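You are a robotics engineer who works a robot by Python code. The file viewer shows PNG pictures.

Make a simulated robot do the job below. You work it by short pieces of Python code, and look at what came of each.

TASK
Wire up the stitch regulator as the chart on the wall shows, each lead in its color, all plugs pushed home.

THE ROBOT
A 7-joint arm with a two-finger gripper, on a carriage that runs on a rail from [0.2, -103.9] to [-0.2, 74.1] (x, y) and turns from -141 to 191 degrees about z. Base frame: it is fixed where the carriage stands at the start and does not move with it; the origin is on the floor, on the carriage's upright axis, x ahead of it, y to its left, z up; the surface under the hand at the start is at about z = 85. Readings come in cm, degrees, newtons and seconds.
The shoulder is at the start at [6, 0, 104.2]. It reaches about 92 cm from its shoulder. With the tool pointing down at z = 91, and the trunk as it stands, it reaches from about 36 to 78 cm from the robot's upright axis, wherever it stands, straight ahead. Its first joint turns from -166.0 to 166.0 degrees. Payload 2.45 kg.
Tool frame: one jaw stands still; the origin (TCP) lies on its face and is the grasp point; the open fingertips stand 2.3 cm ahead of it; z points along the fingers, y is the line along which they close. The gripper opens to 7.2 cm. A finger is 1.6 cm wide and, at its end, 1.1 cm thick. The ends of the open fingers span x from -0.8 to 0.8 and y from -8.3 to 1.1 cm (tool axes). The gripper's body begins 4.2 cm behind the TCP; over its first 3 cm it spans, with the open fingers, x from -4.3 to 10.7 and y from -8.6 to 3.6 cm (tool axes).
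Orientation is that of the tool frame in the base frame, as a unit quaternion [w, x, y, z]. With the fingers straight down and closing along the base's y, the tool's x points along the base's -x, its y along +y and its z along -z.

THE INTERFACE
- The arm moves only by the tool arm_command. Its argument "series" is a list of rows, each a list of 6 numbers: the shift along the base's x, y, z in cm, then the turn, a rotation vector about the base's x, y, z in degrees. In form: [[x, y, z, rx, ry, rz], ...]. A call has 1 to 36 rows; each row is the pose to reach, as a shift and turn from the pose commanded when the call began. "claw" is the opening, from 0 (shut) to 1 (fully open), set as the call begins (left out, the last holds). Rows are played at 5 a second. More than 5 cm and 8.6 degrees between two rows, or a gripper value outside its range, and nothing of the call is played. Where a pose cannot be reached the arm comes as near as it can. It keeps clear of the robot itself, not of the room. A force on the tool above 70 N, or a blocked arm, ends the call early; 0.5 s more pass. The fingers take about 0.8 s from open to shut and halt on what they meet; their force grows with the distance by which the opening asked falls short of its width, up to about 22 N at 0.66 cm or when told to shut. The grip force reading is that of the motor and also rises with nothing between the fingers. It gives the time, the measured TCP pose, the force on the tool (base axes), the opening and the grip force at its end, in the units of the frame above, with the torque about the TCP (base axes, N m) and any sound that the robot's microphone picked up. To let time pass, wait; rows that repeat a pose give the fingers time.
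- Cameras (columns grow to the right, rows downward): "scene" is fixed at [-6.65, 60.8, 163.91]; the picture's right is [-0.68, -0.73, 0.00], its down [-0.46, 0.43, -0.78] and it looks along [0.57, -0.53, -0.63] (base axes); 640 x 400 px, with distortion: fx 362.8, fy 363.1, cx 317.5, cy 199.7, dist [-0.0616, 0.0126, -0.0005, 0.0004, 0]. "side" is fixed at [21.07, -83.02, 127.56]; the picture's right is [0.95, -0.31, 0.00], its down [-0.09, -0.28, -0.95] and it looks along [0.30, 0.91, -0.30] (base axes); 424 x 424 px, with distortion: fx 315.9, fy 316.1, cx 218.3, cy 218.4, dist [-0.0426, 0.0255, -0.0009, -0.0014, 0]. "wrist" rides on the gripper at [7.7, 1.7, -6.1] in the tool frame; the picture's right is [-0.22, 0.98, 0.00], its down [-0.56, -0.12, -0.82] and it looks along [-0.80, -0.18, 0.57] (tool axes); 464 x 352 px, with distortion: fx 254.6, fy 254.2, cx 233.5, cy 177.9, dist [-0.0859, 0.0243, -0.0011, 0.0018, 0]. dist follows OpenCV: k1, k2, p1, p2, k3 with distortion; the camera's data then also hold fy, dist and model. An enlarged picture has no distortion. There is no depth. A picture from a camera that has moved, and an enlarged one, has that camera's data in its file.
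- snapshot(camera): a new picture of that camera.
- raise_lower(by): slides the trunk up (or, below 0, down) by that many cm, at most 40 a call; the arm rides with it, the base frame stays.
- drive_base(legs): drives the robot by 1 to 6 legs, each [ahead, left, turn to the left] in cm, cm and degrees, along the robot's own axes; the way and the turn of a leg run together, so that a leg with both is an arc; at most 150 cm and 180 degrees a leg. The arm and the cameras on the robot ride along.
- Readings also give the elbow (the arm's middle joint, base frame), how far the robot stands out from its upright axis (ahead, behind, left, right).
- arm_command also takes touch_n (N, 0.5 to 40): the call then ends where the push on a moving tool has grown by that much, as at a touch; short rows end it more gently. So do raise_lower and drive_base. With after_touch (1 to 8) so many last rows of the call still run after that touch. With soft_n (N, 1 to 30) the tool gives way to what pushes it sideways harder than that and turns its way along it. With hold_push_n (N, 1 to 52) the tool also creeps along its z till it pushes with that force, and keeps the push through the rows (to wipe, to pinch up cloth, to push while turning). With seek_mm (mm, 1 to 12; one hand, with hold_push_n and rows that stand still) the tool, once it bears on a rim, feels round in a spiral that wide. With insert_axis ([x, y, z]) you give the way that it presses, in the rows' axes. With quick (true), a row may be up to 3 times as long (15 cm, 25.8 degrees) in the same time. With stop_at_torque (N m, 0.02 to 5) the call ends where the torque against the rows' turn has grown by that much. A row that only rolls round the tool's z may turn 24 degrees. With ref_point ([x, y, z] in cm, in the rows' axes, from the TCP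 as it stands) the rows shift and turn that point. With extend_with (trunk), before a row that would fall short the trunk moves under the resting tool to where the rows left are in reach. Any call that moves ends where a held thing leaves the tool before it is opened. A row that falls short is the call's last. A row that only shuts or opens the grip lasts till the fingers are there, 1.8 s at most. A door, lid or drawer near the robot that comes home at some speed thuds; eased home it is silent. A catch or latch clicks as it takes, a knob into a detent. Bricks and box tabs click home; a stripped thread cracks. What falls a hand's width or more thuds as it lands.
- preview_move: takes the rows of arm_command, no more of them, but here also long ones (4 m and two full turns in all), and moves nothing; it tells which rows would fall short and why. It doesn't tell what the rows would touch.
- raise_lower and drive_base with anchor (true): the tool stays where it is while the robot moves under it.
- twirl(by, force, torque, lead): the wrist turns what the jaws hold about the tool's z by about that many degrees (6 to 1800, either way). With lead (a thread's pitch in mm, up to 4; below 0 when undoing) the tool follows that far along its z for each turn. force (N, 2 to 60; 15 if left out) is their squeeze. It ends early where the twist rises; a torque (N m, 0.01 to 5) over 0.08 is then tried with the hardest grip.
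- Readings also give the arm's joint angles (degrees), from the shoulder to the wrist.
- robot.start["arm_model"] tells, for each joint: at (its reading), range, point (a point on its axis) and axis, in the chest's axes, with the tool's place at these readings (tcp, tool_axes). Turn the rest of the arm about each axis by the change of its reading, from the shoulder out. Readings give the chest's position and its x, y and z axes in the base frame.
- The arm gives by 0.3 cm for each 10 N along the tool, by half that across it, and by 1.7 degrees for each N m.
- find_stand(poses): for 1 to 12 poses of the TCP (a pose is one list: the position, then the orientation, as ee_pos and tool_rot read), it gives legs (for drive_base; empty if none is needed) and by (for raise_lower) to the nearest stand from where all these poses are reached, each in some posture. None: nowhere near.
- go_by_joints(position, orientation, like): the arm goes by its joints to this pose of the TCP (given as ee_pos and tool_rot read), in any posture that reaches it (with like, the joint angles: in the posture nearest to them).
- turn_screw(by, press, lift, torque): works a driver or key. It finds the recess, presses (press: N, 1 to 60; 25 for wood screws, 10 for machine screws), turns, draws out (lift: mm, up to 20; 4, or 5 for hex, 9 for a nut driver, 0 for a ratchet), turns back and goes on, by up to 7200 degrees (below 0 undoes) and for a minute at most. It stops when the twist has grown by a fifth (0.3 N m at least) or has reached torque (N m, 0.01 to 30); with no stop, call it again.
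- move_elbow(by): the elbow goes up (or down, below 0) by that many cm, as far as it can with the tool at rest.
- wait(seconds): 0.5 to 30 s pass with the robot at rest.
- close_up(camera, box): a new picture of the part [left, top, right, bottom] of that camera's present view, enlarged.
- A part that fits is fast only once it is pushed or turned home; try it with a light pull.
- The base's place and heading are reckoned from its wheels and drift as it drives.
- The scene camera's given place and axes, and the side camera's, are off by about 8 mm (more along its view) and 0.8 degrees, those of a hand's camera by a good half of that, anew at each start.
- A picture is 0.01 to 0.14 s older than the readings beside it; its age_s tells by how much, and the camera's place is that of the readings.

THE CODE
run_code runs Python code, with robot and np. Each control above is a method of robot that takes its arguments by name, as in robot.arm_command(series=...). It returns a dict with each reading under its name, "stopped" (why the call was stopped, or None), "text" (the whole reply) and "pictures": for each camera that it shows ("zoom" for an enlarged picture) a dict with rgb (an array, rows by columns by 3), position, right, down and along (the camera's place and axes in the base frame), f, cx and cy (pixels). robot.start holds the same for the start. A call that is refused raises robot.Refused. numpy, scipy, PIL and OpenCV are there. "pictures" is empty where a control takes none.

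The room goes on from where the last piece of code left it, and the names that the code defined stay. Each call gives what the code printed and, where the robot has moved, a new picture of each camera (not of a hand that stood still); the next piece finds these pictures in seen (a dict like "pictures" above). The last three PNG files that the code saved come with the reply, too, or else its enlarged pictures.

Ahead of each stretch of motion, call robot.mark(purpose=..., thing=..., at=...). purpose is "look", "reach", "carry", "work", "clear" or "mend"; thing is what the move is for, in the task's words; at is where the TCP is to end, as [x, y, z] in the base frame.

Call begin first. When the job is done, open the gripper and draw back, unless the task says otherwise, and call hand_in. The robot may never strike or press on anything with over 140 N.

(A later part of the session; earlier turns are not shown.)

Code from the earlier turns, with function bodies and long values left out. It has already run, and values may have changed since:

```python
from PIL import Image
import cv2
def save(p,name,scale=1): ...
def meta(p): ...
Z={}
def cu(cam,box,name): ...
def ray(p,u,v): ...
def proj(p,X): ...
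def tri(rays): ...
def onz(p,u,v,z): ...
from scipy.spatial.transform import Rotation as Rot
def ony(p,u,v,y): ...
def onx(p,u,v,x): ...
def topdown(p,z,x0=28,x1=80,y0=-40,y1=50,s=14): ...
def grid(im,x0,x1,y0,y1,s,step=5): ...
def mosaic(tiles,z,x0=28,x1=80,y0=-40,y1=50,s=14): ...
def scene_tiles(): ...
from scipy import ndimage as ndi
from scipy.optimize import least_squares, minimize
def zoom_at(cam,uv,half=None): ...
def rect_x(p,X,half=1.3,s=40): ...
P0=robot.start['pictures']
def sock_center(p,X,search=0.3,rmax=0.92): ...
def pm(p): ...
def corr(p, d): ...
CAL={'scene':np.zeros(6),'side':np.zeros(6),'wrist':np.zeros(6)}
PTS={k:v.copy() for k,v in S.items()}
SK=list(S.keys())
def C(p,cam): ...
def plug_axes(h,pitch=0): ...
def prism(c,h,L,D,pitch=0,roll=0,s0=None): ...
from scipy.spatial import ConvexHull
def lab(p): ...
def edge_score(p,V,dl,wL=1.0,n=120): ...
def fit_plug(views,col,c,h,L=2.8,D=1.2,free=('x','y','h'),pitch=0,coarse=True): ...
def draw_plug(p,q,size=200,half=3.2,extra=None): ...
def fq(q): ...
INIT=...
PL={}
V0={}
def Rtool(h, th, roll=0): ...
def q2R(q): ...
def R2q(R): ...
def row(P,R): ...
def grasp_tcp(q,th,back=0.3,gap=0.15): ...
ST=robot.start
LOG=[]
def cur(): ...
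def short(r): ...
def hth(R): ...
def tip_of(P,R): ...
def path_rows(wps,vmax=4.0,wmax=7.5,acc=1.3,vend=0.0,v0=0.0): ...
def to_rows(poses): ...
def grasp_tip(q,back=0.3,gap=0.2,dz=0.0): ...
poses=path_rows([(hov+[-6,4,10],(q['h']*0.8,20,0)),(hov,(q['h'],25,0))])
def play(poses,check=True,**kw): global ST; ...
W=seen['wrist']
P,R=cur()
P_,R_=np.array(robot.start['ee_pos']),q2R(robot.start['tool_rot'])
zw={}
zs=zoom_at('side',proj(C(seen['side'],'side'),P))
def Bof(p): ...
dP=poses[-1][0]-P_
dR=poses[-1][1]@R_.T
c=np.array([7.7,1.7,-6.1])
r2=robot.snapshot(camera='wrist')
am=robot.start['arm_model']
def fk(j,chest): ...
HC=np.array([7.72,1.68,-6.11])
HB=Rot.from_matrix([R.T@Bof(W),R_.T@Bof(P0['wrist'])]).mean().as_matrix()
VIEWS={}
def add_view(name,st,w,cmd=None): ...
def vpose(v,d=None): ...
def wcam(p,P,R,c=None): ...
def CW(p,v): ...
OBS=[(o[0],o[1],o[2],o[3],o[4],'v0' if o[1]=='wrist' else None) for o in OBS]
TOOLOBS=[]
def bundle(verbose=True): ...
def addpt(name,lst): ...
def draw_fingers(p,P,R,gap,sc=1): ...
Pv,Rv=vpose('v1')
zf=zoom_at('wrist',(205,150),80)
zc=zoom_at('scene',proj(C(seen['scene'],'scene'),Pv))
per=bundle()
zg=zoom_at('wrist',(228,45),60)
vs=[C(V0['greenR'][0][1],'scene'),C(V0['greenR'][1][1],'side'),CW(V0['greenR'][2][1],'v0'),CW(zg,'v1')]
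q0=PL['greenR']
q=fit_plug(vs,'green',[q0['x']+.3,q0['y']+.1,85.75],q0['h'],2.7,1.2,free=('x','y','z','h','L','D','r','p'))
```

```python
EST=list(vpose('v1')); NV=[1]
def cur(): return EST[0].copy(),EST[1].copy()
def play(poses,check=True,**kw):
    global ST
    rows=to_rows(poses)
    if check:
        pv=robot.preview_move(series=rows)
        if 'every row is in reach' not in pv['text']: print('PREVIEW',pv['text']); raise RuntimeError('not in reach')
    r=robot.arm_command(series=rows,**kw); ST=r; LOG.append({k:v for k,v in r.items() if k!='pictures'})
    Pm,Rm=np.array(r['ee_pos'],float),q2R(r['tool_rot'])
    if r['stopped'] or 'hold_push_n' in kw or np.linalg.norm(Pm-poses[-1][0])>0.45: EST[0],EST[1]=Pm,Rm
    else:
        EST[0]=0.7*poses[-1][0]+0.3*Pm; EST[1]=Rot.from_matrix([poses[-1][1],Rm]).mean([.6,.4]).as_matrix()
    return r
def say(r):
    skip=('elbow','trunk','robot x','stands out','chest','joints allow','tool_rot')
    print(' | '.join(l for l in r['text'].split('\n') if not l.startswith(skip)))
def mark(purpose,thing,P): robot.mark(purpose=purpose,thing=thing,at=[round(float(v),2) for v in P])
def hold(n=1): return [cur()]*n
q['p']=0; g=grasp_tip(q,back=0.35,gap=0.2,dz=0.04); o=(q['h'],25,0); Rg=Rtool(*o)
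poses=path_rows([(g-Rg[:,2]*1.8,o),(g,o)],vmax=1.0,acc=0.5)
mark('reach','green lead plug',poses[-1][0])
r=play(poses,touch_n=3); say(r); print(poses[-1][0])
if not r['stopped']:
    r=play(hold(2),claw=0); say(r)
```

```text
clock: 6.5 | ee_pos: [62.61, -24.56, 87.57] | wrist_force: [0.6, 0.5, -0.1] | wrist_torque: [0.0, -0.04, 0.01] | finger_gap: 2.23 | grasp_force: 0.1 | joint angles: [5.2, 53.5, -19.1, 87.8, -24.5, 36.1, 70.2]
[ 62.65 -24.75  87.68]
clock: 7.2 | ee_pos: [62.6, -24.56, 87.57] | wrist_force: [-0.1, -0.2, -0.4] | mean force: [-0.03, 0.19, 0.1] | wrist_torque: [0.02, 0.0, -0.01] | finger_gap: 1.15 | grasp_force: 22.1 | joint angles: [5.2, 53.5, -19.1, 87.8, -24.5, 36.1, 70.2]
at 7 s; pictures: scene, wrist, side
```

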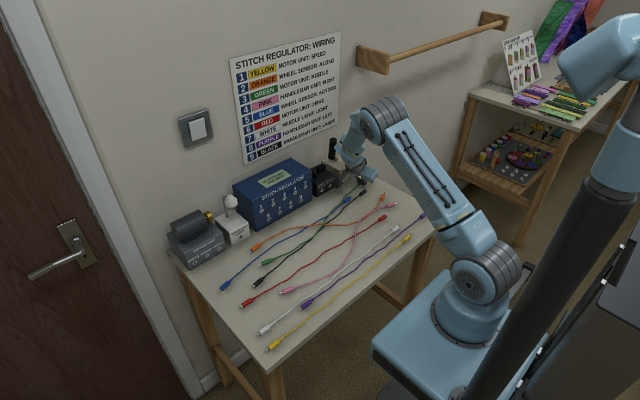

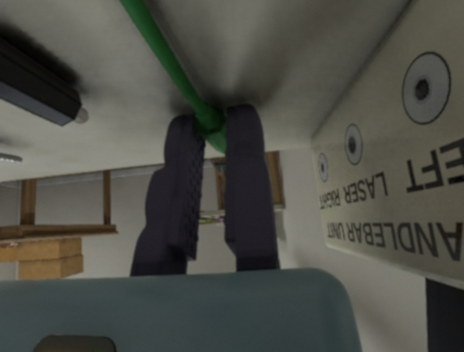

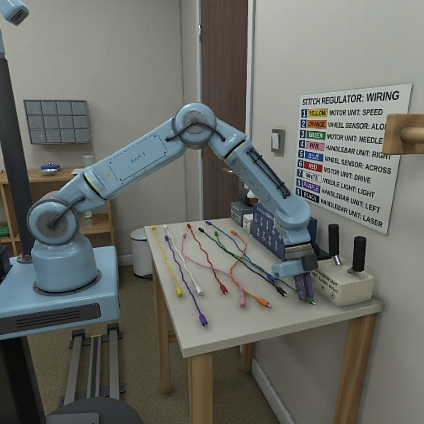

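```python
def new_view():
    NV[0]+=1; v='v%d'%NV[0]; w=robot.snapshot(camera='wrist')['pictures']['wrist']; add_view(v,ST,w,EST[0]); return v,w
def obs_sockets(v,w,keys,half=None,search=0.3,show=False):
    out=[]
    for k in keys:
        uv=proj(CW(w,v),PTS[k]); d=np.linalg.norm(PTS[k]-CW(w,v)['position'])
        hw=max(39,1.35*254*1.0/d*1.3)
        p=zoom_at('wrist',uv,hw); u,c_=sock_center(CW(p,v),PTS[k],search=search)
        OBS.append((k,'wrist',pm(p),u,max(0.6,0.025*p['f']/d),v)); print(k,u-proj(CW(p,v),PTS[k]),round(c_,3),end=' | ')
        im=p['rgb'].copy(); cv2.circle(im,tuple(np.int32(u)),3,(255,0,0),-1); out.append(im)
    print(); return out
v,w=new_view(); ims=obs_sockets(v,w,['LEFT','LASER','RIGHT']); per=bundle()
Pv,Rv=vpose(v); print(Pv,hth(Rv))
za=zoom_at('wrist',(210,130),50); zs=zoom_at('side',proj(C(seen['side'],'side'),tip_of(Pv,Rv))); zc=zoom_at('scene',proj(C(seen['scene'],'scene'),Pv))
qq=dict(q); a,l,u=plug_axes(q['h']); cc=np.array([q['x'],q['y'],q['z']]); cc=cc+l*((Pv-cc)@l-0.575); qq.update(x=cc[0],y=cc[1],r=0)
Image.fromarray(np.hstack([draw_plug(CW(za,v),qq,500,1.6),draw_plug(C(zs,'side'),qq,500)])).save('a.png')
print('plug centre in tool',Rv.T@(cc-Pv),'axis',Rv.T@a)
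```

```text
LEFT [-0.79 -5.12] 0.065 | LASER [-2.9  -2.09] 0.13 | RIGHT [-6.85 -1.  ] 0.134 | 
cost 7.6 213
scene [-0.15 -0.15 -0.12  0.26  0.05  0.03] [0.37 0.32 0.25 0.15 0.16 0.17]
side [-0.16 -0.17  0.08 -0.36 -0.41 -0.14] [0.25 0.23 0.23 0.1  0.18 0.19]
wrist [ 0.23 -0.05  0.72 -0.17  0.13  0.01] [0.04 0.04 0.06 0.12 0.15 0.14]
v0 [ 0.02 -0.01 -0.01 -0.03 -0.02 -0.01]
v1 [-0.04  0.03  0.    0.01 -0.01 -0.01]
v2 [ 0.02 -0.02  0.01 -0.   -0.    0.02]
DRIVE [66.92 39.81 87.26] [0.2  0.12 0.05]
LIGHT [66.99 24.33 87.26] [0.15 0.11 0.06]
1 [67.04 15.84 92.58] [0.13 0.1  0.05]
9 [67.11  0.08 87.88] [0.09 0.09 0.06]
RIGHT [ 67.24 -28.7   87.26] [0.06 0.08 0.05]
btip [ 57.87 -23.03  85.77] [0.07 0.08 0.07]
otip [ 52.17 -26.36  85.74] [0.06 0.06 0.06]
[ 62.62 -24.61  87.59] [-82.54  25.14  -0.04]
plug centre in tool [-0.46 -0.58  2.27] axis [-0.91 -0.01  0.42]
at 7 s; pictures: a.png
```

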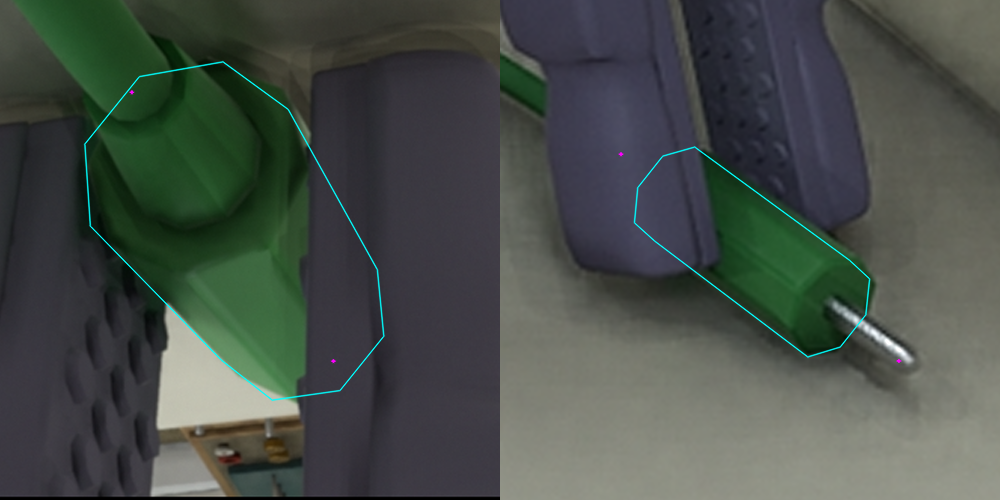

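```python
HELD=dict(c=np.array([-0.46,-0.55,2.27]),a=np.array([-np.cos(np.radians(25)),0,np.sin(np.radians(25))]),pin=1.4,col='green')
PIN={c:(0.95 if c in('red','white','black') else 1.4) for c in INIT}
def face_h():
    xs=np.array([PTS[n][0] for n in SK]); ys=np.array([PTS[n][1] for n in SK]); return float(np.degrees(np.arctan(-np.polyfit(ys,xs,1)[0])))
def ins_pose(sock,d):
    """tool pose with the plug body's front d cm before the socket's face"""
    a=HELD['a']; th=np.degrees(np.arctan2(a[2],-a[0])); yaw=np.degrees(np.arcsin(a[1]))
    o=(face_h()-yaw,th,0); R=Rtool(*o); n=plug_axes(face_h())[0]
    P=PTS[sock]-n*(d+1.36)-R@HELD['c']; return P,R,o
EST[0],EST[1]=Pv,Rv
P,R,o=ins_pose('NEEDLE',1.4+0.9); t=tip_of(P,R); t0=tip_of(*cur()); o0=hth(cur()[1])
poses=path_rows([(t0+[-0.4,0.6,2.5],o0),((57.5,-16,95),(-50,25,0)),((55,6,95),(-3,25,0)),((56.5,25,91.5),o),(t+[-2.2,-0.3,0.9],o),(t,o)],vmax=3.6)
print(len(poses),P)
mark('carry','green lead plug to MOTOR UNIT: NEEDLE',P)
r=play(poses); say(r)
```

```text
25 [61.92 32.34 89.13]
clock: 12.7 | ee_pos: [61.96, 32.38, 89.04] | wrist_force: [-1.0, -0.4, -0.5] | wrist_torque: [0.0, -0.01, 0.01] | finger_gap: 1.15 | grasp_force: 22.5 | joint angles: [-34.1, 50.3, -0.6, 88.0, -40.5, 28.1, 55.2]
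at 13 s; pictures: scene, wrist, side
```

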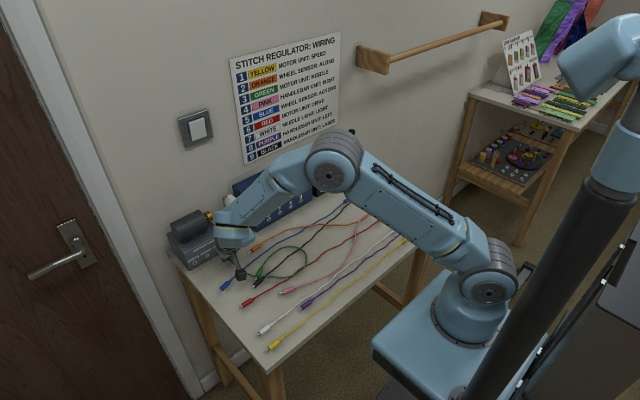

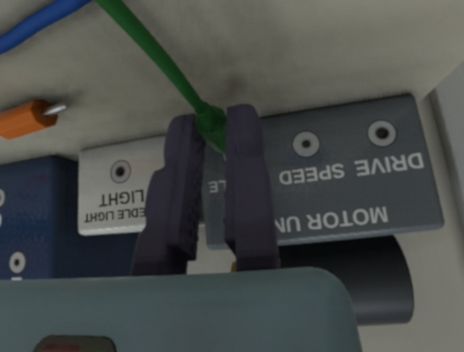

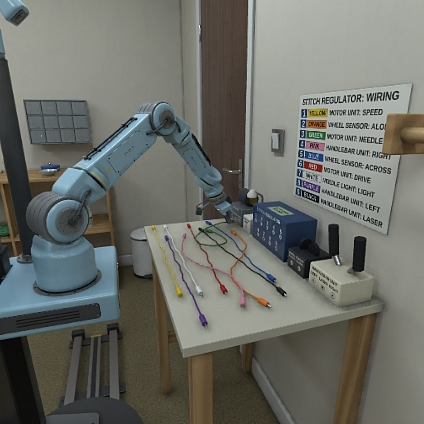

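```python
v,w=new_view(); ims=obs_sockets(v,w,['DRIVE','SPEED','LIGHT','6']); per=bundle()
Pv,Rv=vpose(v); print(Pv,hth(Rv),EST[0])
def held_q(P,R):
    c=P+R@HELD['c']; a=R@HELD['a']; return dict(x=c[0],y=c[1],z=c[2],h=np.degrees(np.arctan2(a[1],a[0])),L=2.72,D=1.18,p=np.degrees(np.arcsin(a[2])),r=0)
za=zoom_at('wrist',(210,130),50); zs=zoom_at('side',proj(C(seen['side'],'side'),tip_of(Pv,Rv))); zc=zoom_at('scene',proj(C(seen['scene'],'scene'),Pv))
qq=held_q(Pv,Rv); print(fq(qq))
Image.fromarray(np.hstack([draw_plug(CW(za,v),qq,450,1.6),draw_plug(C(zs,'side'),qq,450,4),draw_plug(C(zc,'scene'),qq,450,4)])).save('a.png')
ZP=85.74
def topmap(name='top.png',z=85.45):
    tiles=[robot.close_up(camera='scene',box=[170,140,460,380])['pictures']['zoom']]+scene_tiles()
    Image.fromarray(grid(mosaic([C(t,'scene') for t in tiles],z),28,80,-40,50,14)).save(name)
topmap()
```

```text
DRIVE [3.02 1.05] 0.026 | SPEED [4.67 0.73] 0.012 | LIGHT [4.81 1.53] 0.021 | 6 [ 4.68 -1.83] 0.441 | 
cost 8.2 227
scene [-0.17 -0.12 -0.17  0.27  0.05  0.05] [0.3  0.32 0.18 0.15 0.14 0.12]
side [-0.16 -0.15  0.1  -0.34 -0.41 -0.14] [0.2  0.23 0.22 0.1  0.11 0.18]
wrist [ 0.23 -0.05  0.71 -0.17  0.12 -0.  ] [0.03 0.04 0.06 0.12 0.11 0.09]
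v0 [ 0.02  0.   -0.01 -0.01 -0.02 -0.02]
v1 [-0.04  0.03  0.    0.01 -0.02 -0.01]
v2 [ 0.02 -0.02  0.01  0.   -0.    0.02]
v3 [-0.01 -0.01 -0.   -0.02  0.   -0.  ]
DRIVE [66.94 39.85 87.27] [0.1  0.07 0.05]
LIGHT [67.01 24.36 87.27] [0.08 0.07 0.05]
1 [67.05 15.86 92.58] [0.06 0.07 0.05]
9 [67.12  0.09 87.88] [0.05 0.06 0.05]
RIGHT [ 67.25 -28.69  87.26] [0.05 0.06 0.05]
btip [ 57.88 -23.02  85.77] [0.06 0.07 0.07]
otip [ 52.17 -26.35  85.74] [0.06 0.06 0.06]
[61.9  32.39 89.11] [-0.02 24.95  0.17] [61.93 32.35 89.1 ]
x=63.28 y=31.84 z=87.25 h=-0.02 L=2.72 D=1.18 p=-0.05 r=0.00
at 13 s; pictures: a.png, top.png
```

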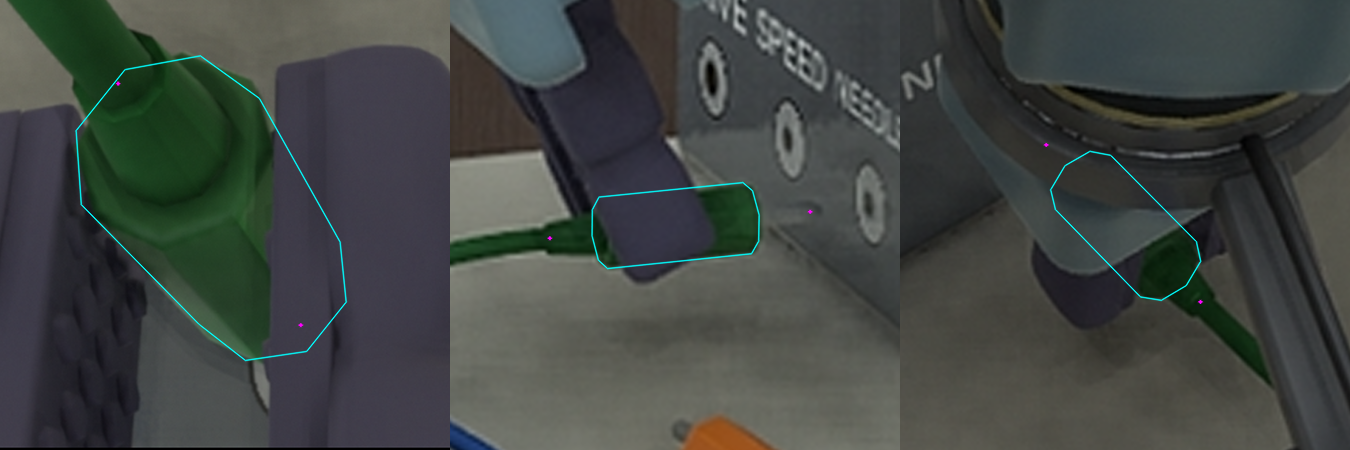

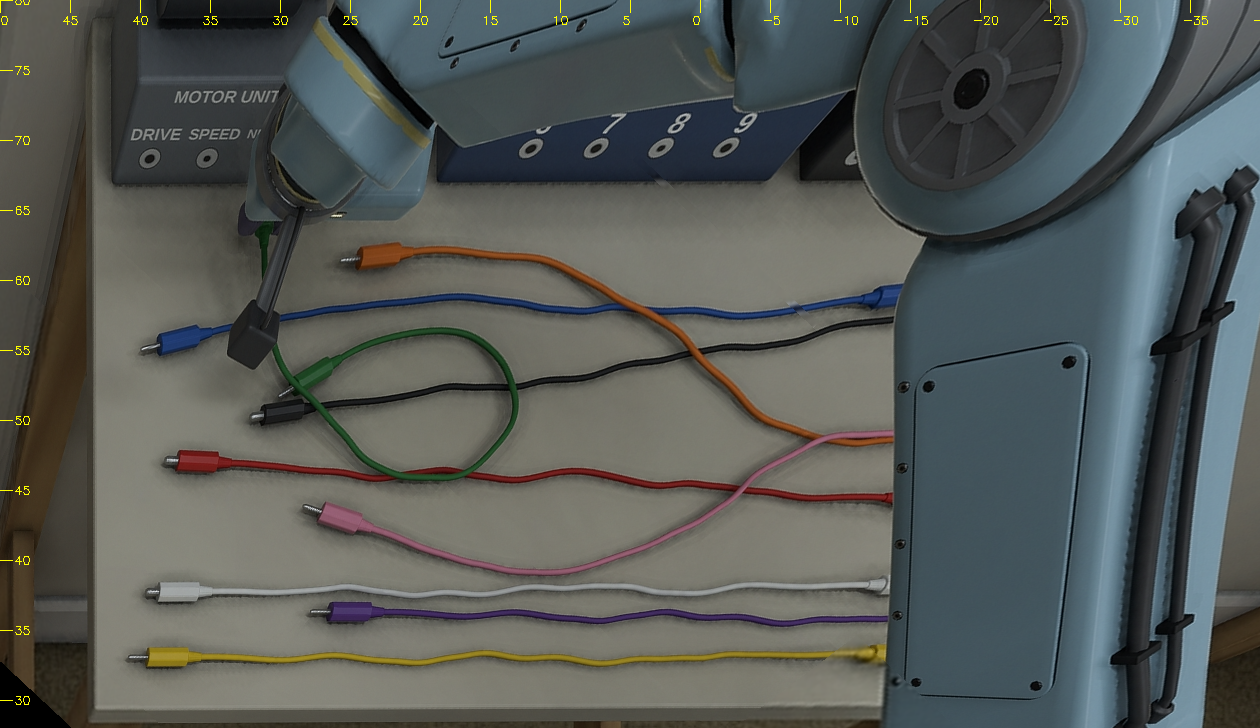

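```python
EST[0],EST[1]=Pv,Rv
def depth(sock):
    P,R=cur(); c=P+R@HELD['c']; n=plug_axes(face_h())[0]; return float((PTS[sock]-c)@n-1.36)
def push_rows(sock,d1,step=0.3):
    d0=depth(sock); ds=[]; d=d0
    while d>d1+1e-6:
        d=max(d1,d-(0.45 if d>HELD['pin']+0.5 else step)); ds.append(d)
    return [ins_pose(sock,d)[:2] for d in ds]
poses=push_rows('NEEDLE',-0.3)
mark('work','push green lead plug into MOTOR UNIT: NEEDLE',ins_pose('NEEDLE',0)[0])
r=play(poses+poses[-1:],touch_n=14); say(r); print('depth',depth('NEEDLE'))
```

```text
clock: 15.2 | ee_pos: [64.27, 32.3, 89.12] | wrist_force: [-10.0, -1.8, -1.2] | wrist_torque: [-0.05, 0.22, -0.16] | finger_gap: 1.15 | grasp_force: 22.1 | joint angles: [-31.2, 52.8, 2.2, 81.8, -40.0, 33.1, 49.1] | heard: snap
depth -0.20747004479560838
at 15 s; pictures: scene, wrist, side
```

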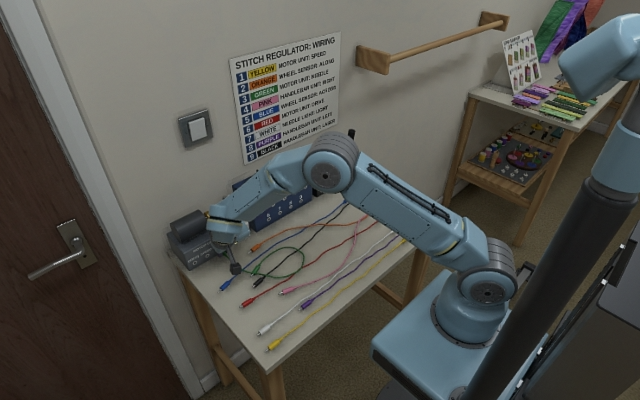

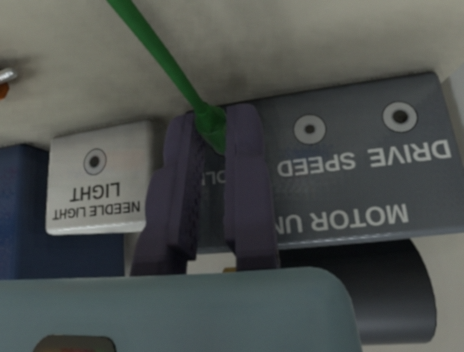

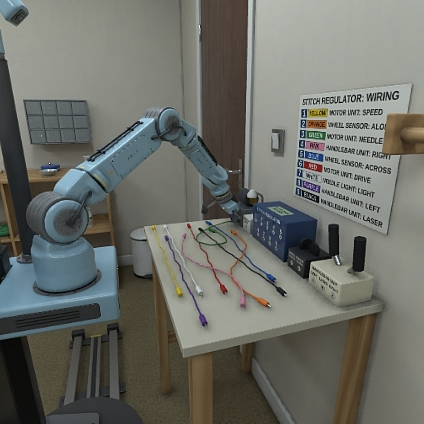

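```python
zs=zoom_at('side',proj(C(seen['side'],'side'),PTS['NEEDLE'])); save(zs,'a.png',2)
P,R=cur(); n=plug_axes(face_h())[0]
mark('work','light pull on green lead plug',P-n*0.35)
r=play([(P-n*d,R) for d in (0.15,0.3,0.36,0.36,0.36)],check=False); say(r)
```

```text
clock: 16.2 | ee_pos: [64.25, 32.28, 89.09] | wrist_force: [0.8, -0.4, -3.1] | mean force: [0.51, -0.78, -2.46] | wrist_torque: [0.02, 0.1, -0.03] | finger_gap: 1.15 | grasp_force: 21.9 | joint angles: [-31.5, 52.5, 1.7, 82.4, -40.1, 32.1, 49.9]
at 16 s; pictures: scene, wrist, side, a.png
```

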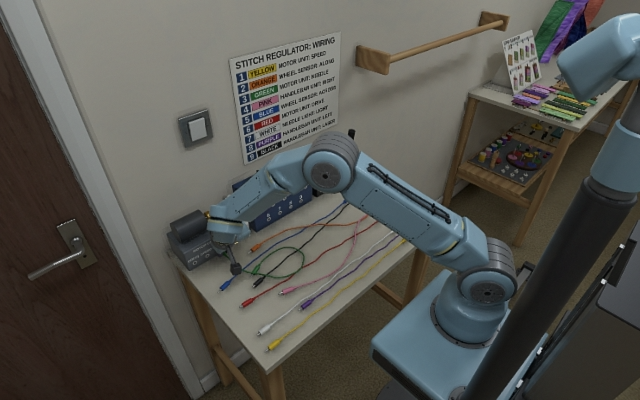

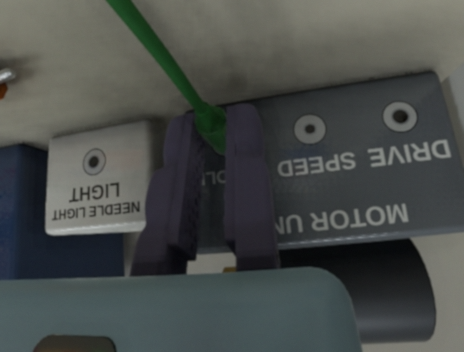

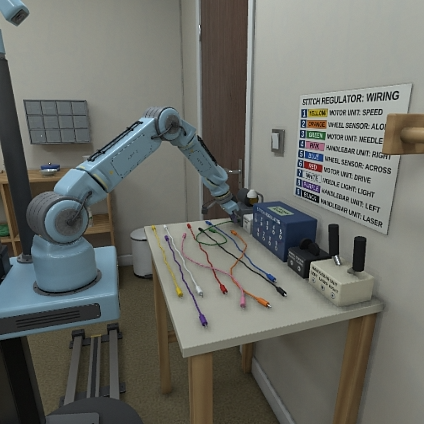

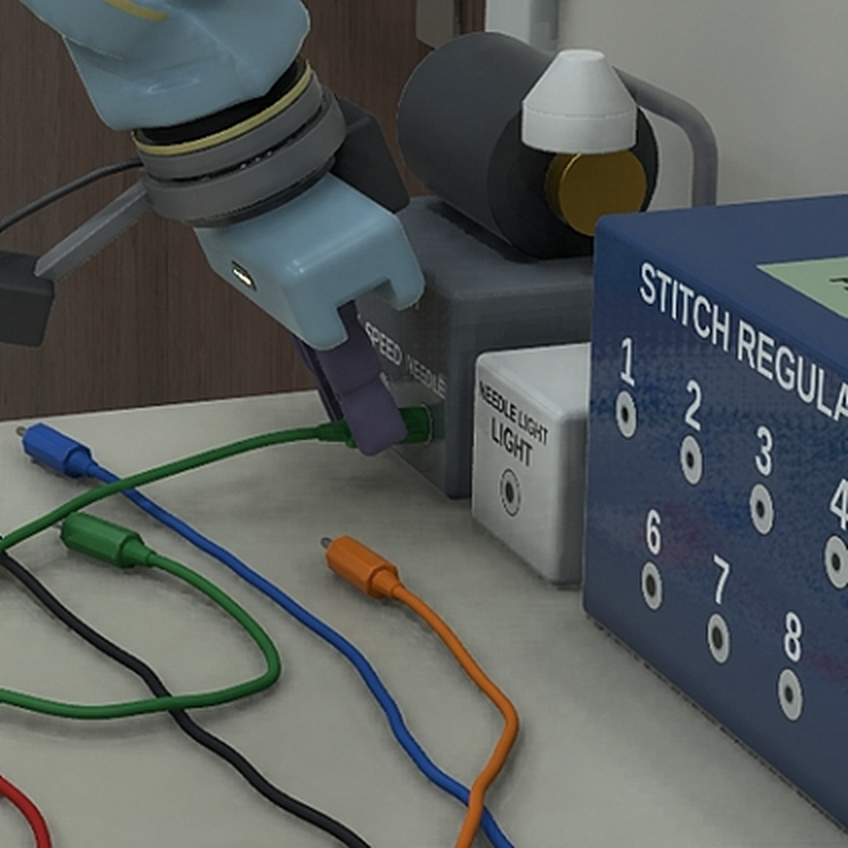

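```python
def feat(p,col):
    key='_f'+col
    if key not in p:
        l=lab(p); L_,A_,B_=l[...,0],l[...,1],l[...,2]
        if col=='black': f=(24-L_)/4
        elif col=='white': f=(np.median(B_)*0.55*np.clip(L_/np.median(L_),0.5,1)-B_)/1.0+(np.clip(L_-np.median(L_)-6,0,30))/5-np.clip(np.hypot(A_,B_)-12,0,50)-np.clip(25-L_,0,30)
        else:
            hue={'yellow':88,'orange':56,'green':140,'pink':348,'blue':288,'red':34,'purple':312}[col]
            ch=np.hypot(A_,B_); dh=(np.degrees(np.arctan2(B_,A_))-hue+180)%360-180
            f=np.minimum((ch-(20 if col=='yellow' else 13))/3,(({'blue':14,'purple':14,'red':14,'orange':14,'yellow':16}.get(col,22))-np.abs(dh))/3)
        p[key]=(1/(1+np.exp(-np.clip(f,-20,20)))).astype(np.float32)
    return p[key]
def edge2(p,V,dl,col,n=140):
    uv=proj(p,V); H=uv[ConvexHull(uv).vertices]; E=np.roll(H,-1,0)-H; ln=np.linalg.norm(E,axis=1); cs=np.r_[0,np.cumsum(ln)]
    t=(np.arange(n)+.5)/n*cs[-1]; i=np.searchsorted(cs,t)-1; P=H[i]+E[i]*((t-cs[i])/ln[i])[:,None]; N=np.c_[E[i,1],-E[i,0]]/ln[i][:,None]
    im=feat(p,col); sm=lambda Q:ndi.map_coordinates(im,[Q[:,1],Q[:,0]],order=1,mode='nearest')
    return np.mean([np.mean(sm(P-N*dl*k)-sm(P+N*dl*k)) for k in (0.35,0.7,1.0)])
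def fit2(views,col,q0,free=('x','y','h'),steps=(0.45,0.18,0.07)):
    par=dict(L=2.72,D=1.19,p=0,r=0,z=ZP); par.update({k:q0[k] for k in q0 if k in 'xyzhpr'}); sc=dict(x=.15,y=.15,z=.1,h=4,L=.1,D=.06,p=3,r=8)
    def f(v,dcm):
        q=dict(par); q.update({k:par[k]+v[i]*sc[k] for i,k in enumerate(free)})
        cc=np.array([q['x'],q['y'],q['z']]); V=prism(cc,q['h'],q['L'],q['D'],q['p'],q['r'])
        return -np.mean([edge2(p,V,max(1.5,dcm*p['f']/np.linalg.norm(cc-p['position'])),col) for p in views])
    v=np.zeros(len(free))
    for dcm in steps:
        r=minimize(f,v,args=(dcm,),method='Nelder-Mead',options=dict(xatol=0.02,fatol=1e-4,maxfev=500,initial_simplex=np.vstack([v,v+np.eye(len(v))*(dcm*5+.2)]))); v=r.x
    q=dict(par); q.update({k:par[k]+v[i]*sc[k] for i,k in enumerate(free)}); q['score']=-r.fun
    return q
ims=[]
for k in PL:
    vs=[C(p,cm) if cm!='wrist' else CW(p,'v0') for cm,p in V0[k]]; q0=PL[k]
    q=fit2(vs,k[:-1],dict(x=q0['x']+.35,y=q0['y']+.12,h=q0['h'])); PL[k]=q; print(k,fq(q)); ims.append(draw_plug(vs[0],q))
Image.fromarray(np.vstack([np.hstack(ims[i:i+6]) for i in (0,6,12)])).save('a.png')
def hover_of(q,th=25,roll=0,up=3.2):
    g=grasp_tip(q,back=0.35,gap=0.2,dz=0.04); o=(q['h'],th,roll); return g-Rtool(*o)[:,2]*up,o
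def release_wps():
    P,R=cur(); t=tip_of(P,R); o=hth(R)
    return [(t+R[:,1]*0.25-R[:,2]*0.5,o),(t+R[:,1]*0.3-R[:,2]*3.2+[-0.5,0,0],o)]
def reach(q,name,via=None,claw=0.29,th=25,roll=0,release=True,up=3.2):
    hv,o=hover_of(q,th,roll,up); Rg=Rtool(*o)
    wps=(release_wps() if release else [])+(via or [])+[(hv-Rg[:,2]*2.5+[0,0,0.8],o),(hv,o)]
    poses=(hold(1) if release else [])+path_rows(wps); print(len(poses),'rows')
    mark('reach',name,poses[-1][0]); r=play(poses,claw=claw); say(r); return r
r=reach(PL['blackR'],'black lead plug',via=[((58,22,97),(-10,25,0)),((56,-8,97),(-70,25,0))])
```

```text
orangeL L=2.72 D=1.19 p=0.00 r=0.00 z=85.74 x=61.46 y=23.12 h=98.07 score=0.56
orangeR L=2.72 D=1.19 p=0.00 r=0.00 z=85.74 x=51.29 y=-23.94 h=-69.84 score=0.56
blueL L=2.72 D=1.19 p=0.00 r=0.00 z=85.74 x=55.49 y=37.40 h=103.74 score=0.55
blueR L=2.72 D=1.19 p=0.00 r=0.00 z=85.74 x=58.70 y=-13.63 h=-83.76 score=0.60
greenL L=2.72 D=1.19 p=0.00 r=0.00 z=85.74 x=54.68 y=23.90 h=79.40 score=0.49
greenR L=2.72 D=1.19 p=0.00 r=0.00 z=85.74 x=61.99 y=-26.07 h=-82.38 score=0.53
blackL L=2.72 D=1.19 p=0.00 r=0.00 z=85.74 x=50.24 y=30.00 h=97.89 score=0.47
blackR L=2.72 D=1.19 p=0.00 r=0.00 z=85.74 x=57.67 y=-20.88 h=-84.17 score=0.42
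redL L=2.72 D=1.19 p=0.00 r=0.00 z=85.74 x=46.86 y=36.04 h=87.55 score=0.59
redR L=2.72 D=1.19 p=0.00 r=0.00 z=85.74 x=44.27 y=-15.31 h=-91.79 score=0.48
pinkL L=2.72 D=1.19 p=0.00 r=0.00 z=85.74 x=42.82 y=25.83 h=71.82 score=0.52
pinkR L=2.72 D=1.19 p=0.00 r=0.00 z=85.74 x=46.67 y=-22.33 h=-112.28 score=0.52
whiteL L=2.72 D=1.19 p=0.00 r=0.00 z=85.74 x=37.59 y=37.41 h=90.90 score=0.35
whiteR L=2.72 D=1.19 p=0.00 r=0.00 z=85.74 x=38.09 y=-14.08 h=-89.44 score=0.42
purpleL L=2.72 D=1.19 p=0.00 r=0.00 z=85.74 x=36.15 y=25.22 h=89.93 score=0.52
purpleR L=2.72 D=1.19 p=0.00 r=0.00 z=85.74 x=35.81 y=-26.27 h=-90.19 score=0.56
yellowL L=2.72 D=1.19 p=0.00 r=0.00 z=85.74 x=32.95 y=38.18 h=90.10 score=0.55
yellowR L=2.72 D=1.19 p=0.00 r=0.00 z=85.74 x=33.15 y=-13.31 h=-89.40 score=0.61
22 rows
clock: 21.3 | ee_pos: [58.35, -18.12, 90.48] | wrist_force: [-0.4, -0.1, 0.4] | wrist_torque: [-0.01, 0.05, 0.03] | finger_gap: 2.08 | grasp_force: 0.0 | joint angles: [-4.5, 45.6, -23.4, 101.4, -24.2, 32.9, 78.2]
at 21 s; pictures: scene, wrist, side, a.png
```

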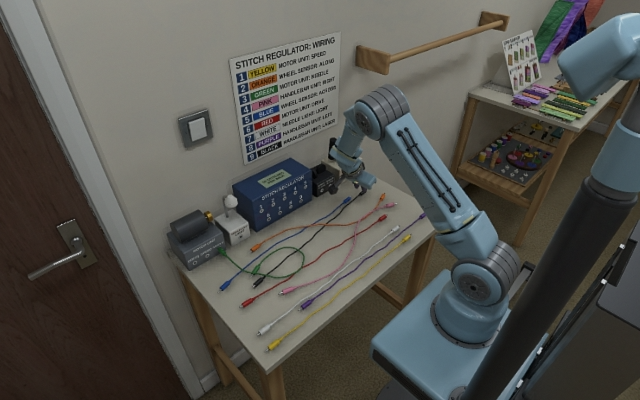

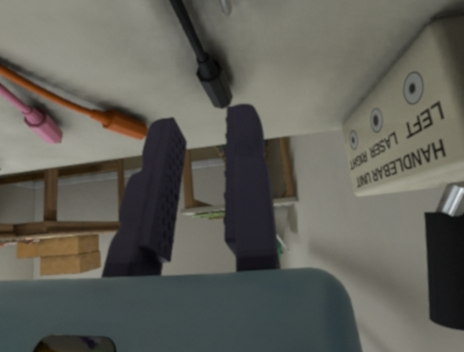

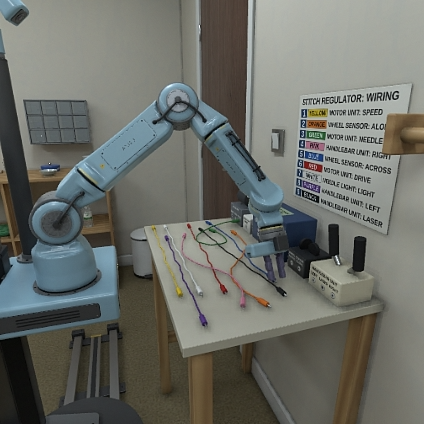

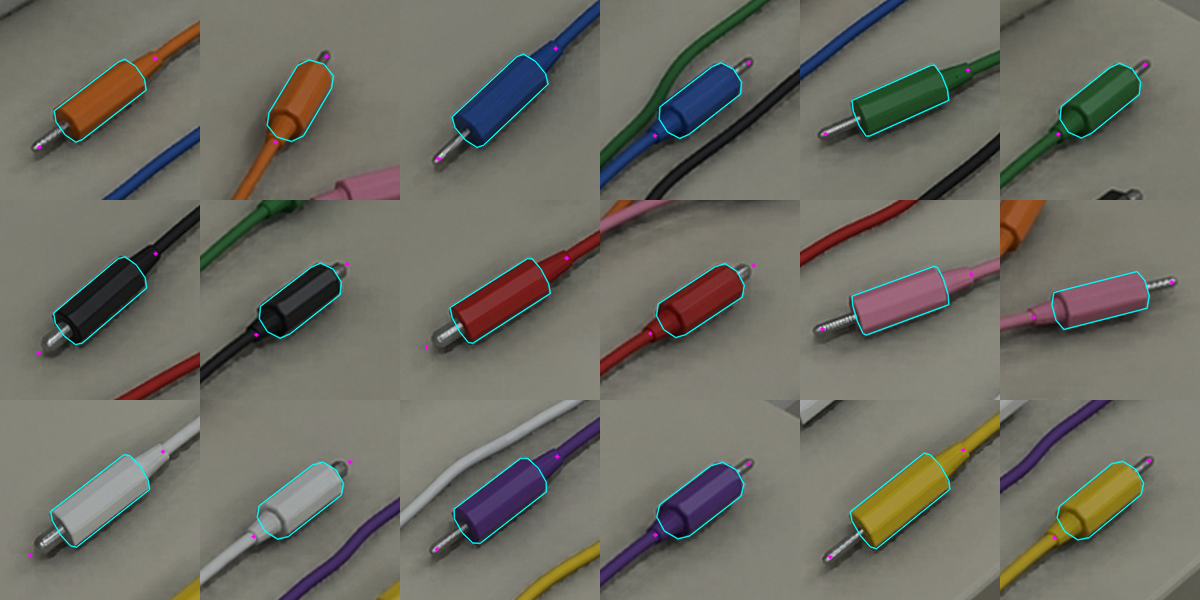

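```python
def refine_view(v,w,keys,maxc=0.2,search=0.25):
    n0=len(OBS); good=[]
    for k in keys:
        cw=CW(w,v); uv=proj(cw,PTS[k]); d=np.linalg.norm(PTS[k]-cw['position'])
        if (PTS[k]-cw['position'])@cw['along']<2 or not(12<uv[0]<452 and 12<uv[1]<262): continue
        p=zoom_at('wrist',uv,max(39,450/d)); u,c_=sock_center(CW(p,v),PTS[k],search=search)
        if c_<maxc: good.append((k,'wrist',pm(p),u,max(0.6,0.025*p['f']/d),v))
    if good:
        def res(d):
            P,R=vpose(v,d); return np.r_[np.concatenate([(proj(wcam(o[2],P,R),PTS[o[0]])-o[3])/o[4] for o in good]),d/[.07,.07,.07,.1,.1,.1]]
        s=least_squares(res,np.zeros(6),loss='soft_l1',f_scale=2); VIEWS[v]['d']=s.x; OBS.extend(good)
        print('view',v,[o[0] for o in good],s.x,'res',np.round(np.abs(s.fun[:-6]).max(),1))
    EST[0],EST[1]=vpose(v)
def qc(q): return np.array([q['x'],q['y'],q['z']])
def look_plug(key,col,keys=SK,use=('scene',),free=('x','y','h'),steps=(0.3,0.15,0.07)):
    v,w=new_view(); refine_view(v,w,keys); q0=PL[key]
    zw_=CW(zoom_at('wrist',proj(CW(w,v),qc(q0)),62),v)
    zs_=[C(zoom_at(cm,proj(C(P0[cm],cm),qc(q0))),cm) for cm in ('scene','side')]
    vs=[zw_]+[z for z,cm in zip(zs_,('scene','side')) if cm in use]
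    q=fit2(vs,col,q0,free=free,steps=steps); print('old',fq(q0)); print('new',fq(q))
    Image.fromarray(np.hstack([draw_plug(p,q,400,s) for p,s in zip([zw_]+zs_,(2.2,4,4))])).save('a.png'); return q
q=look_plug('blackR','black',use=('side',),free=('x','y','h','r'))
topmap()
```

```text
view v4 ['LEFT', 'LASER', 'RIGHT'] [ 0.04 -0.02  0.06 -0.02 -0.02  0.03] res 0.7
old L=2.72 D=1.19 p=0.00 r=0.00 z=85.74 x=57.67 y=-20.88 h=-84.17 score=0.42
new L=2.72 D=1.19 p=0.00 r=22.75 z=85.74 x=57.80 y=-20.91 h=-85.84 score=0.50
at 21 s; pictures: a.png, top.png
```

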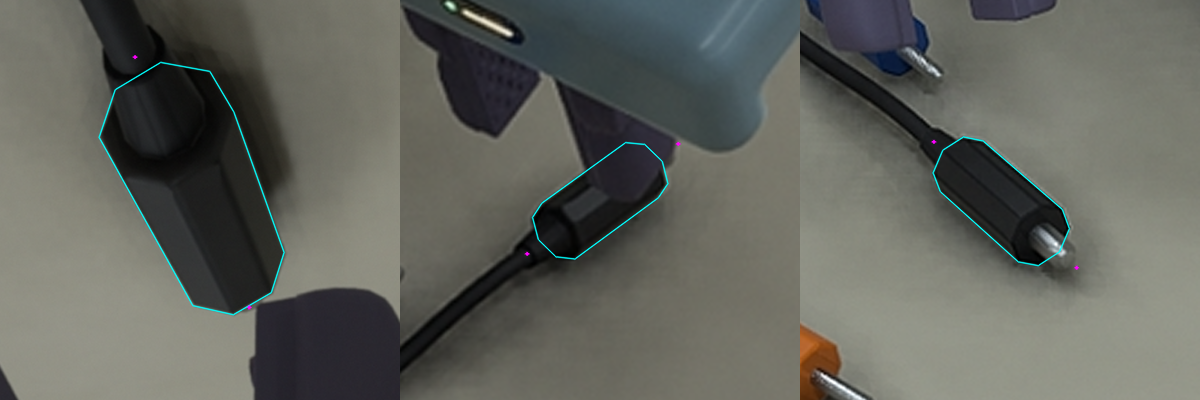

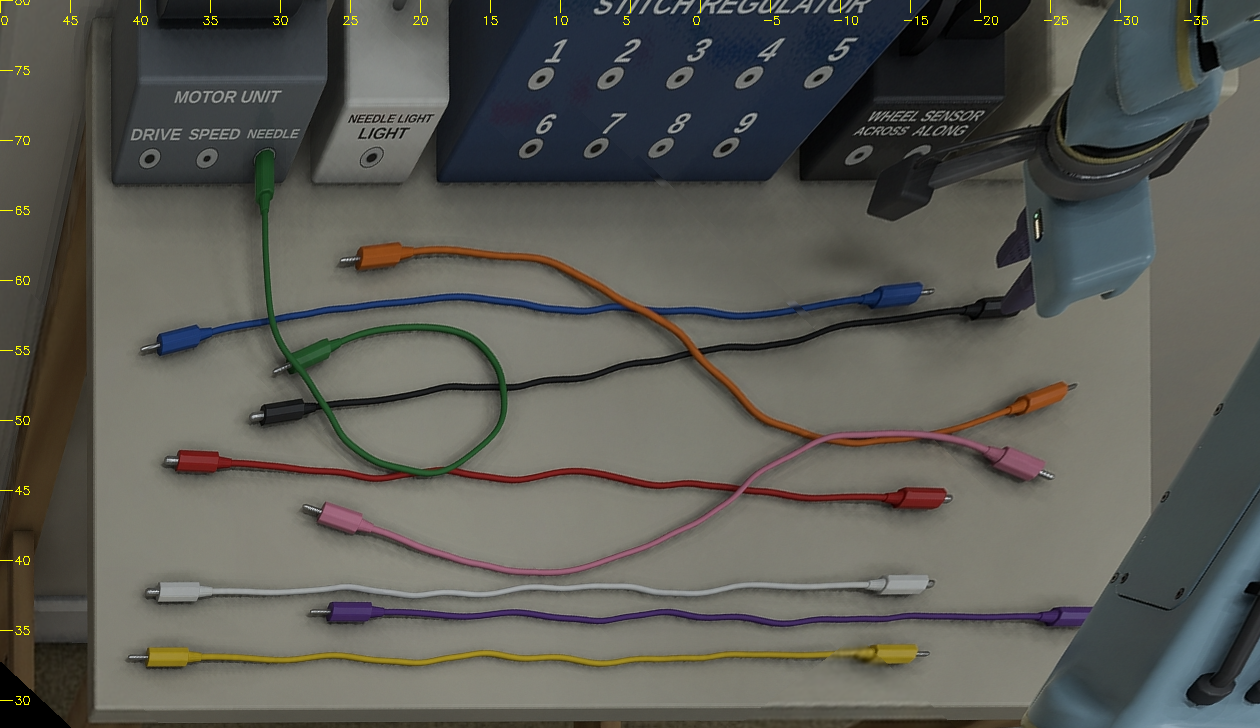

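```python
def grasp(q,col,th=25,roll=0,back=0.35,gap=0.2,dz=0.08):
    g=grasp_tip(q,back=back,gap=gap,dz=dz); o=(q['h'],th,roll); Rg=Rtool(*o)
    poses=path_rows([(g-Rg[:,2]*1.6,o),(g,o)],vmax=1.0,acc=0.5)
    mark('reach',col+' lead plug',poses[-1][0])
    r=play(poses,touch_n=3); say(r)
    if r['stopped']: return r
    r=play(hold(2),claw=0,check=False); say(r); return r
def set_held(q,col,keys=SK,th=25):
    v,w=new_view(); refine_view(v,w,keys); P,R=cur()
    c=R.T@(qc(q)-P); c[1]=-ST['finger_gap']/2+0.025
    a=R.T@plug_axes(hth(R)[0])[0]
    HELD.update(c=c,a=a,pin=PIN[col],col=col,r=q.get('r',0)); print('held',c,a)
    show_held(v)
def show_held(v,name='a.png'):
    P,R=vpose(v); qq=held_q(P,R); qq['r']=HELD.get('r',0); print('plug',fq(qq))
    za=zoom_at('wrist',(210,130),50); zs_=[C(zoom_at(cm,proj(C(P0[cm],cm),qc(qq))),cm) for cm in ('scene','side')]
    Image.fromarray(np.hstack([draw_plug(CW(za,v),qq,420,1.5)]+[draw_plug(p,qq,420,3.5) for p in zs_])).save(name)
    return za,zs_
q['h']=-85.0
r=grasp(q,'black')
if not r['stopped']: set_held(q,'black')
```

```text
clock: 23.3 | ee_pos: [58.44, -19.64, 87.8] | wrist_force: [0.2, 0.8, 0.0] | wrist_torque: [0.0, 0.0, 0.0] | finger_gap: 2.08 | grasp_force: 0.1 | joint angles: [-2.6, 49.3, -23.1, 99.6, -23.2, 31.4, 78.4]
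clock: 24.3 | ee_pos: [58.44, -19.64, 87.8] | wrist_force: [-0.4, 0.1, -0.1] | mean force: [0.16, 0.04, -0.07] | wrist_torque: [0.0, 0.0, 0.03] | finger_gap: 1.1 | grasp_force: 22.2 | joint angles: [-2.6, 49.3, -23.1, 99.6, -23.2, 31.4, 78.4]
view v5 ['LEFT', 'LASER', 'RIGHT'] [ 0.03 -0.03  0.03  0.01 -0.01  0.03] res 0.7
held [-0.2  -0.53  2.4 ] [-0.9  -0.    0.43]
plug x=58.05 y=-20.89 z=85.74 h=-85.16 L=2.72 D=1.18 p=-0.00 r=22.75
at 24 s; pictures: scene, wrist, side, a.png
```

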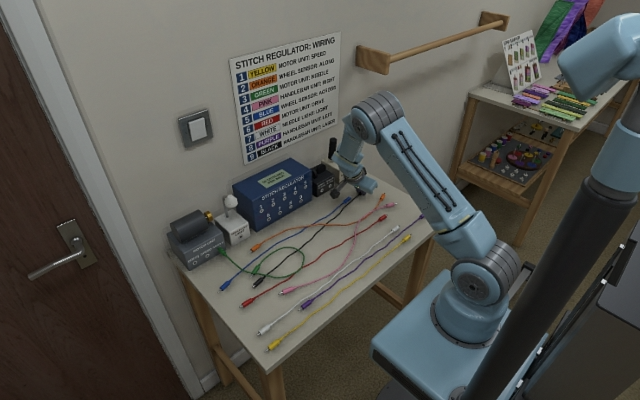

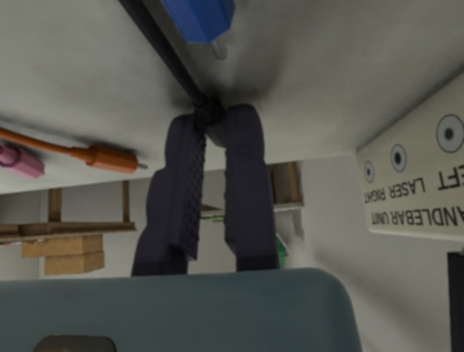

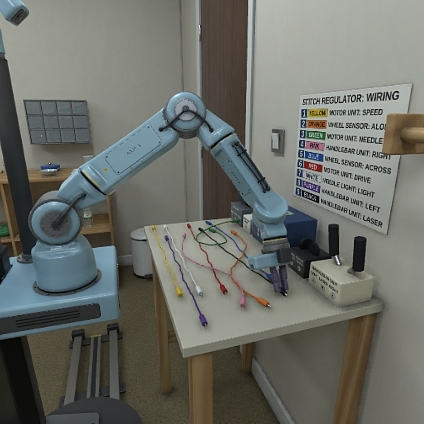

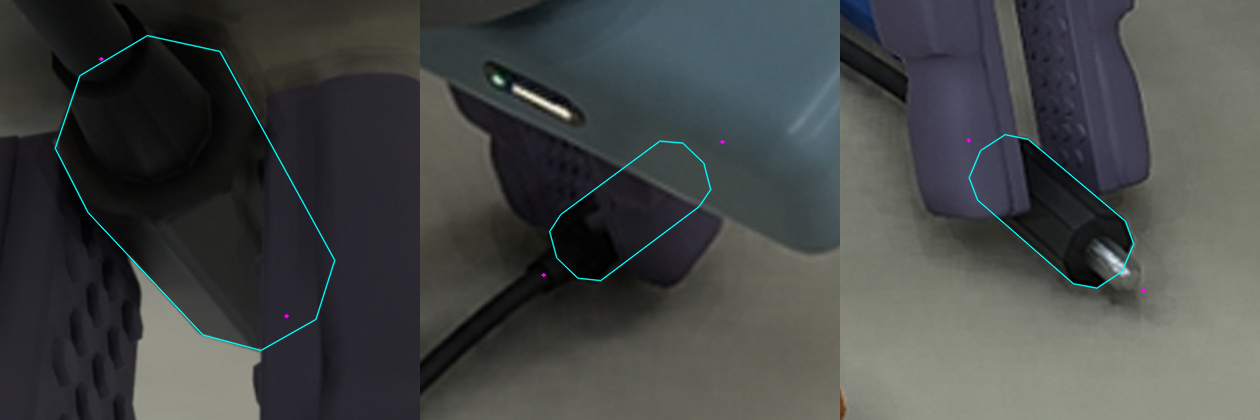

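```python
def carry(sock,via,name,standoff=0.8,vmax=3.4,lift=(0,0,2.5),side=0.0,rise=0.8):
    P,R,o=ins_pose(sock,HELD['pin']+standoff); t=tip_of(P,R); P0_,R0_=cur(); t0=tip_of(P0_,R0_); o0=hth(R0_)
    wps=[(t0+np.array(lift),o0)]+[(np.array(p,float),(h,o[1],0)) for p,h in via]+[(t+[-2.0,side,rise],o),(t,o)]
    poses=path_rows(wps,vmax=vmax); print(len(poses),'rows')
    mark('carry',name,P); r=play(poses); say(r); return r
def check_pre(sock,keys=None):
    keys=[k for k in SK if k!=sock and k not in FILLED] if keys is None else keys
    v,w=new_view(); refine_view(v,w,keys); za,zs_=show_held(v); print('socket',PTS[sock]); return v,za,zs_
FILLED={'NEEDLE':'green'}
r=carry('9',[((57.5,-15,92),-50),((58,-5,91),-10)],'black lead plug to regulator socket 9',side=-0.4)
v,za,zs_=check_pre('9'); topmap()
```

```text
17 rows
clock: 28.2 | ee_pos: [62.79, 0.64, 89.81] | wrist_force: [-0.1, -0.2, -0.6] | wrist_torque: [-0.01, -0.01, 0.01] | finger_gap: 1.1 | grasp_force: 22.1 | joint angles: [4.7, 41.1, 7.4, 108.8, -42.5, 8.1, 36.7]
view v6 ['3', '4', '7', '8', 'ACROSS', 'ALONG'] [ 0.07 -0.06 -0.    0.09 -0.01  0.03] res 0.6
plug x=63.99 y=0.06 z=87.81 h=0.33 L=2.72 D=1.18 p=-0.28 r=22.75
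socket [67.12  0.09 87.88]
at 28 s; pictures: scene, wrist, side, a.png, top.png
```

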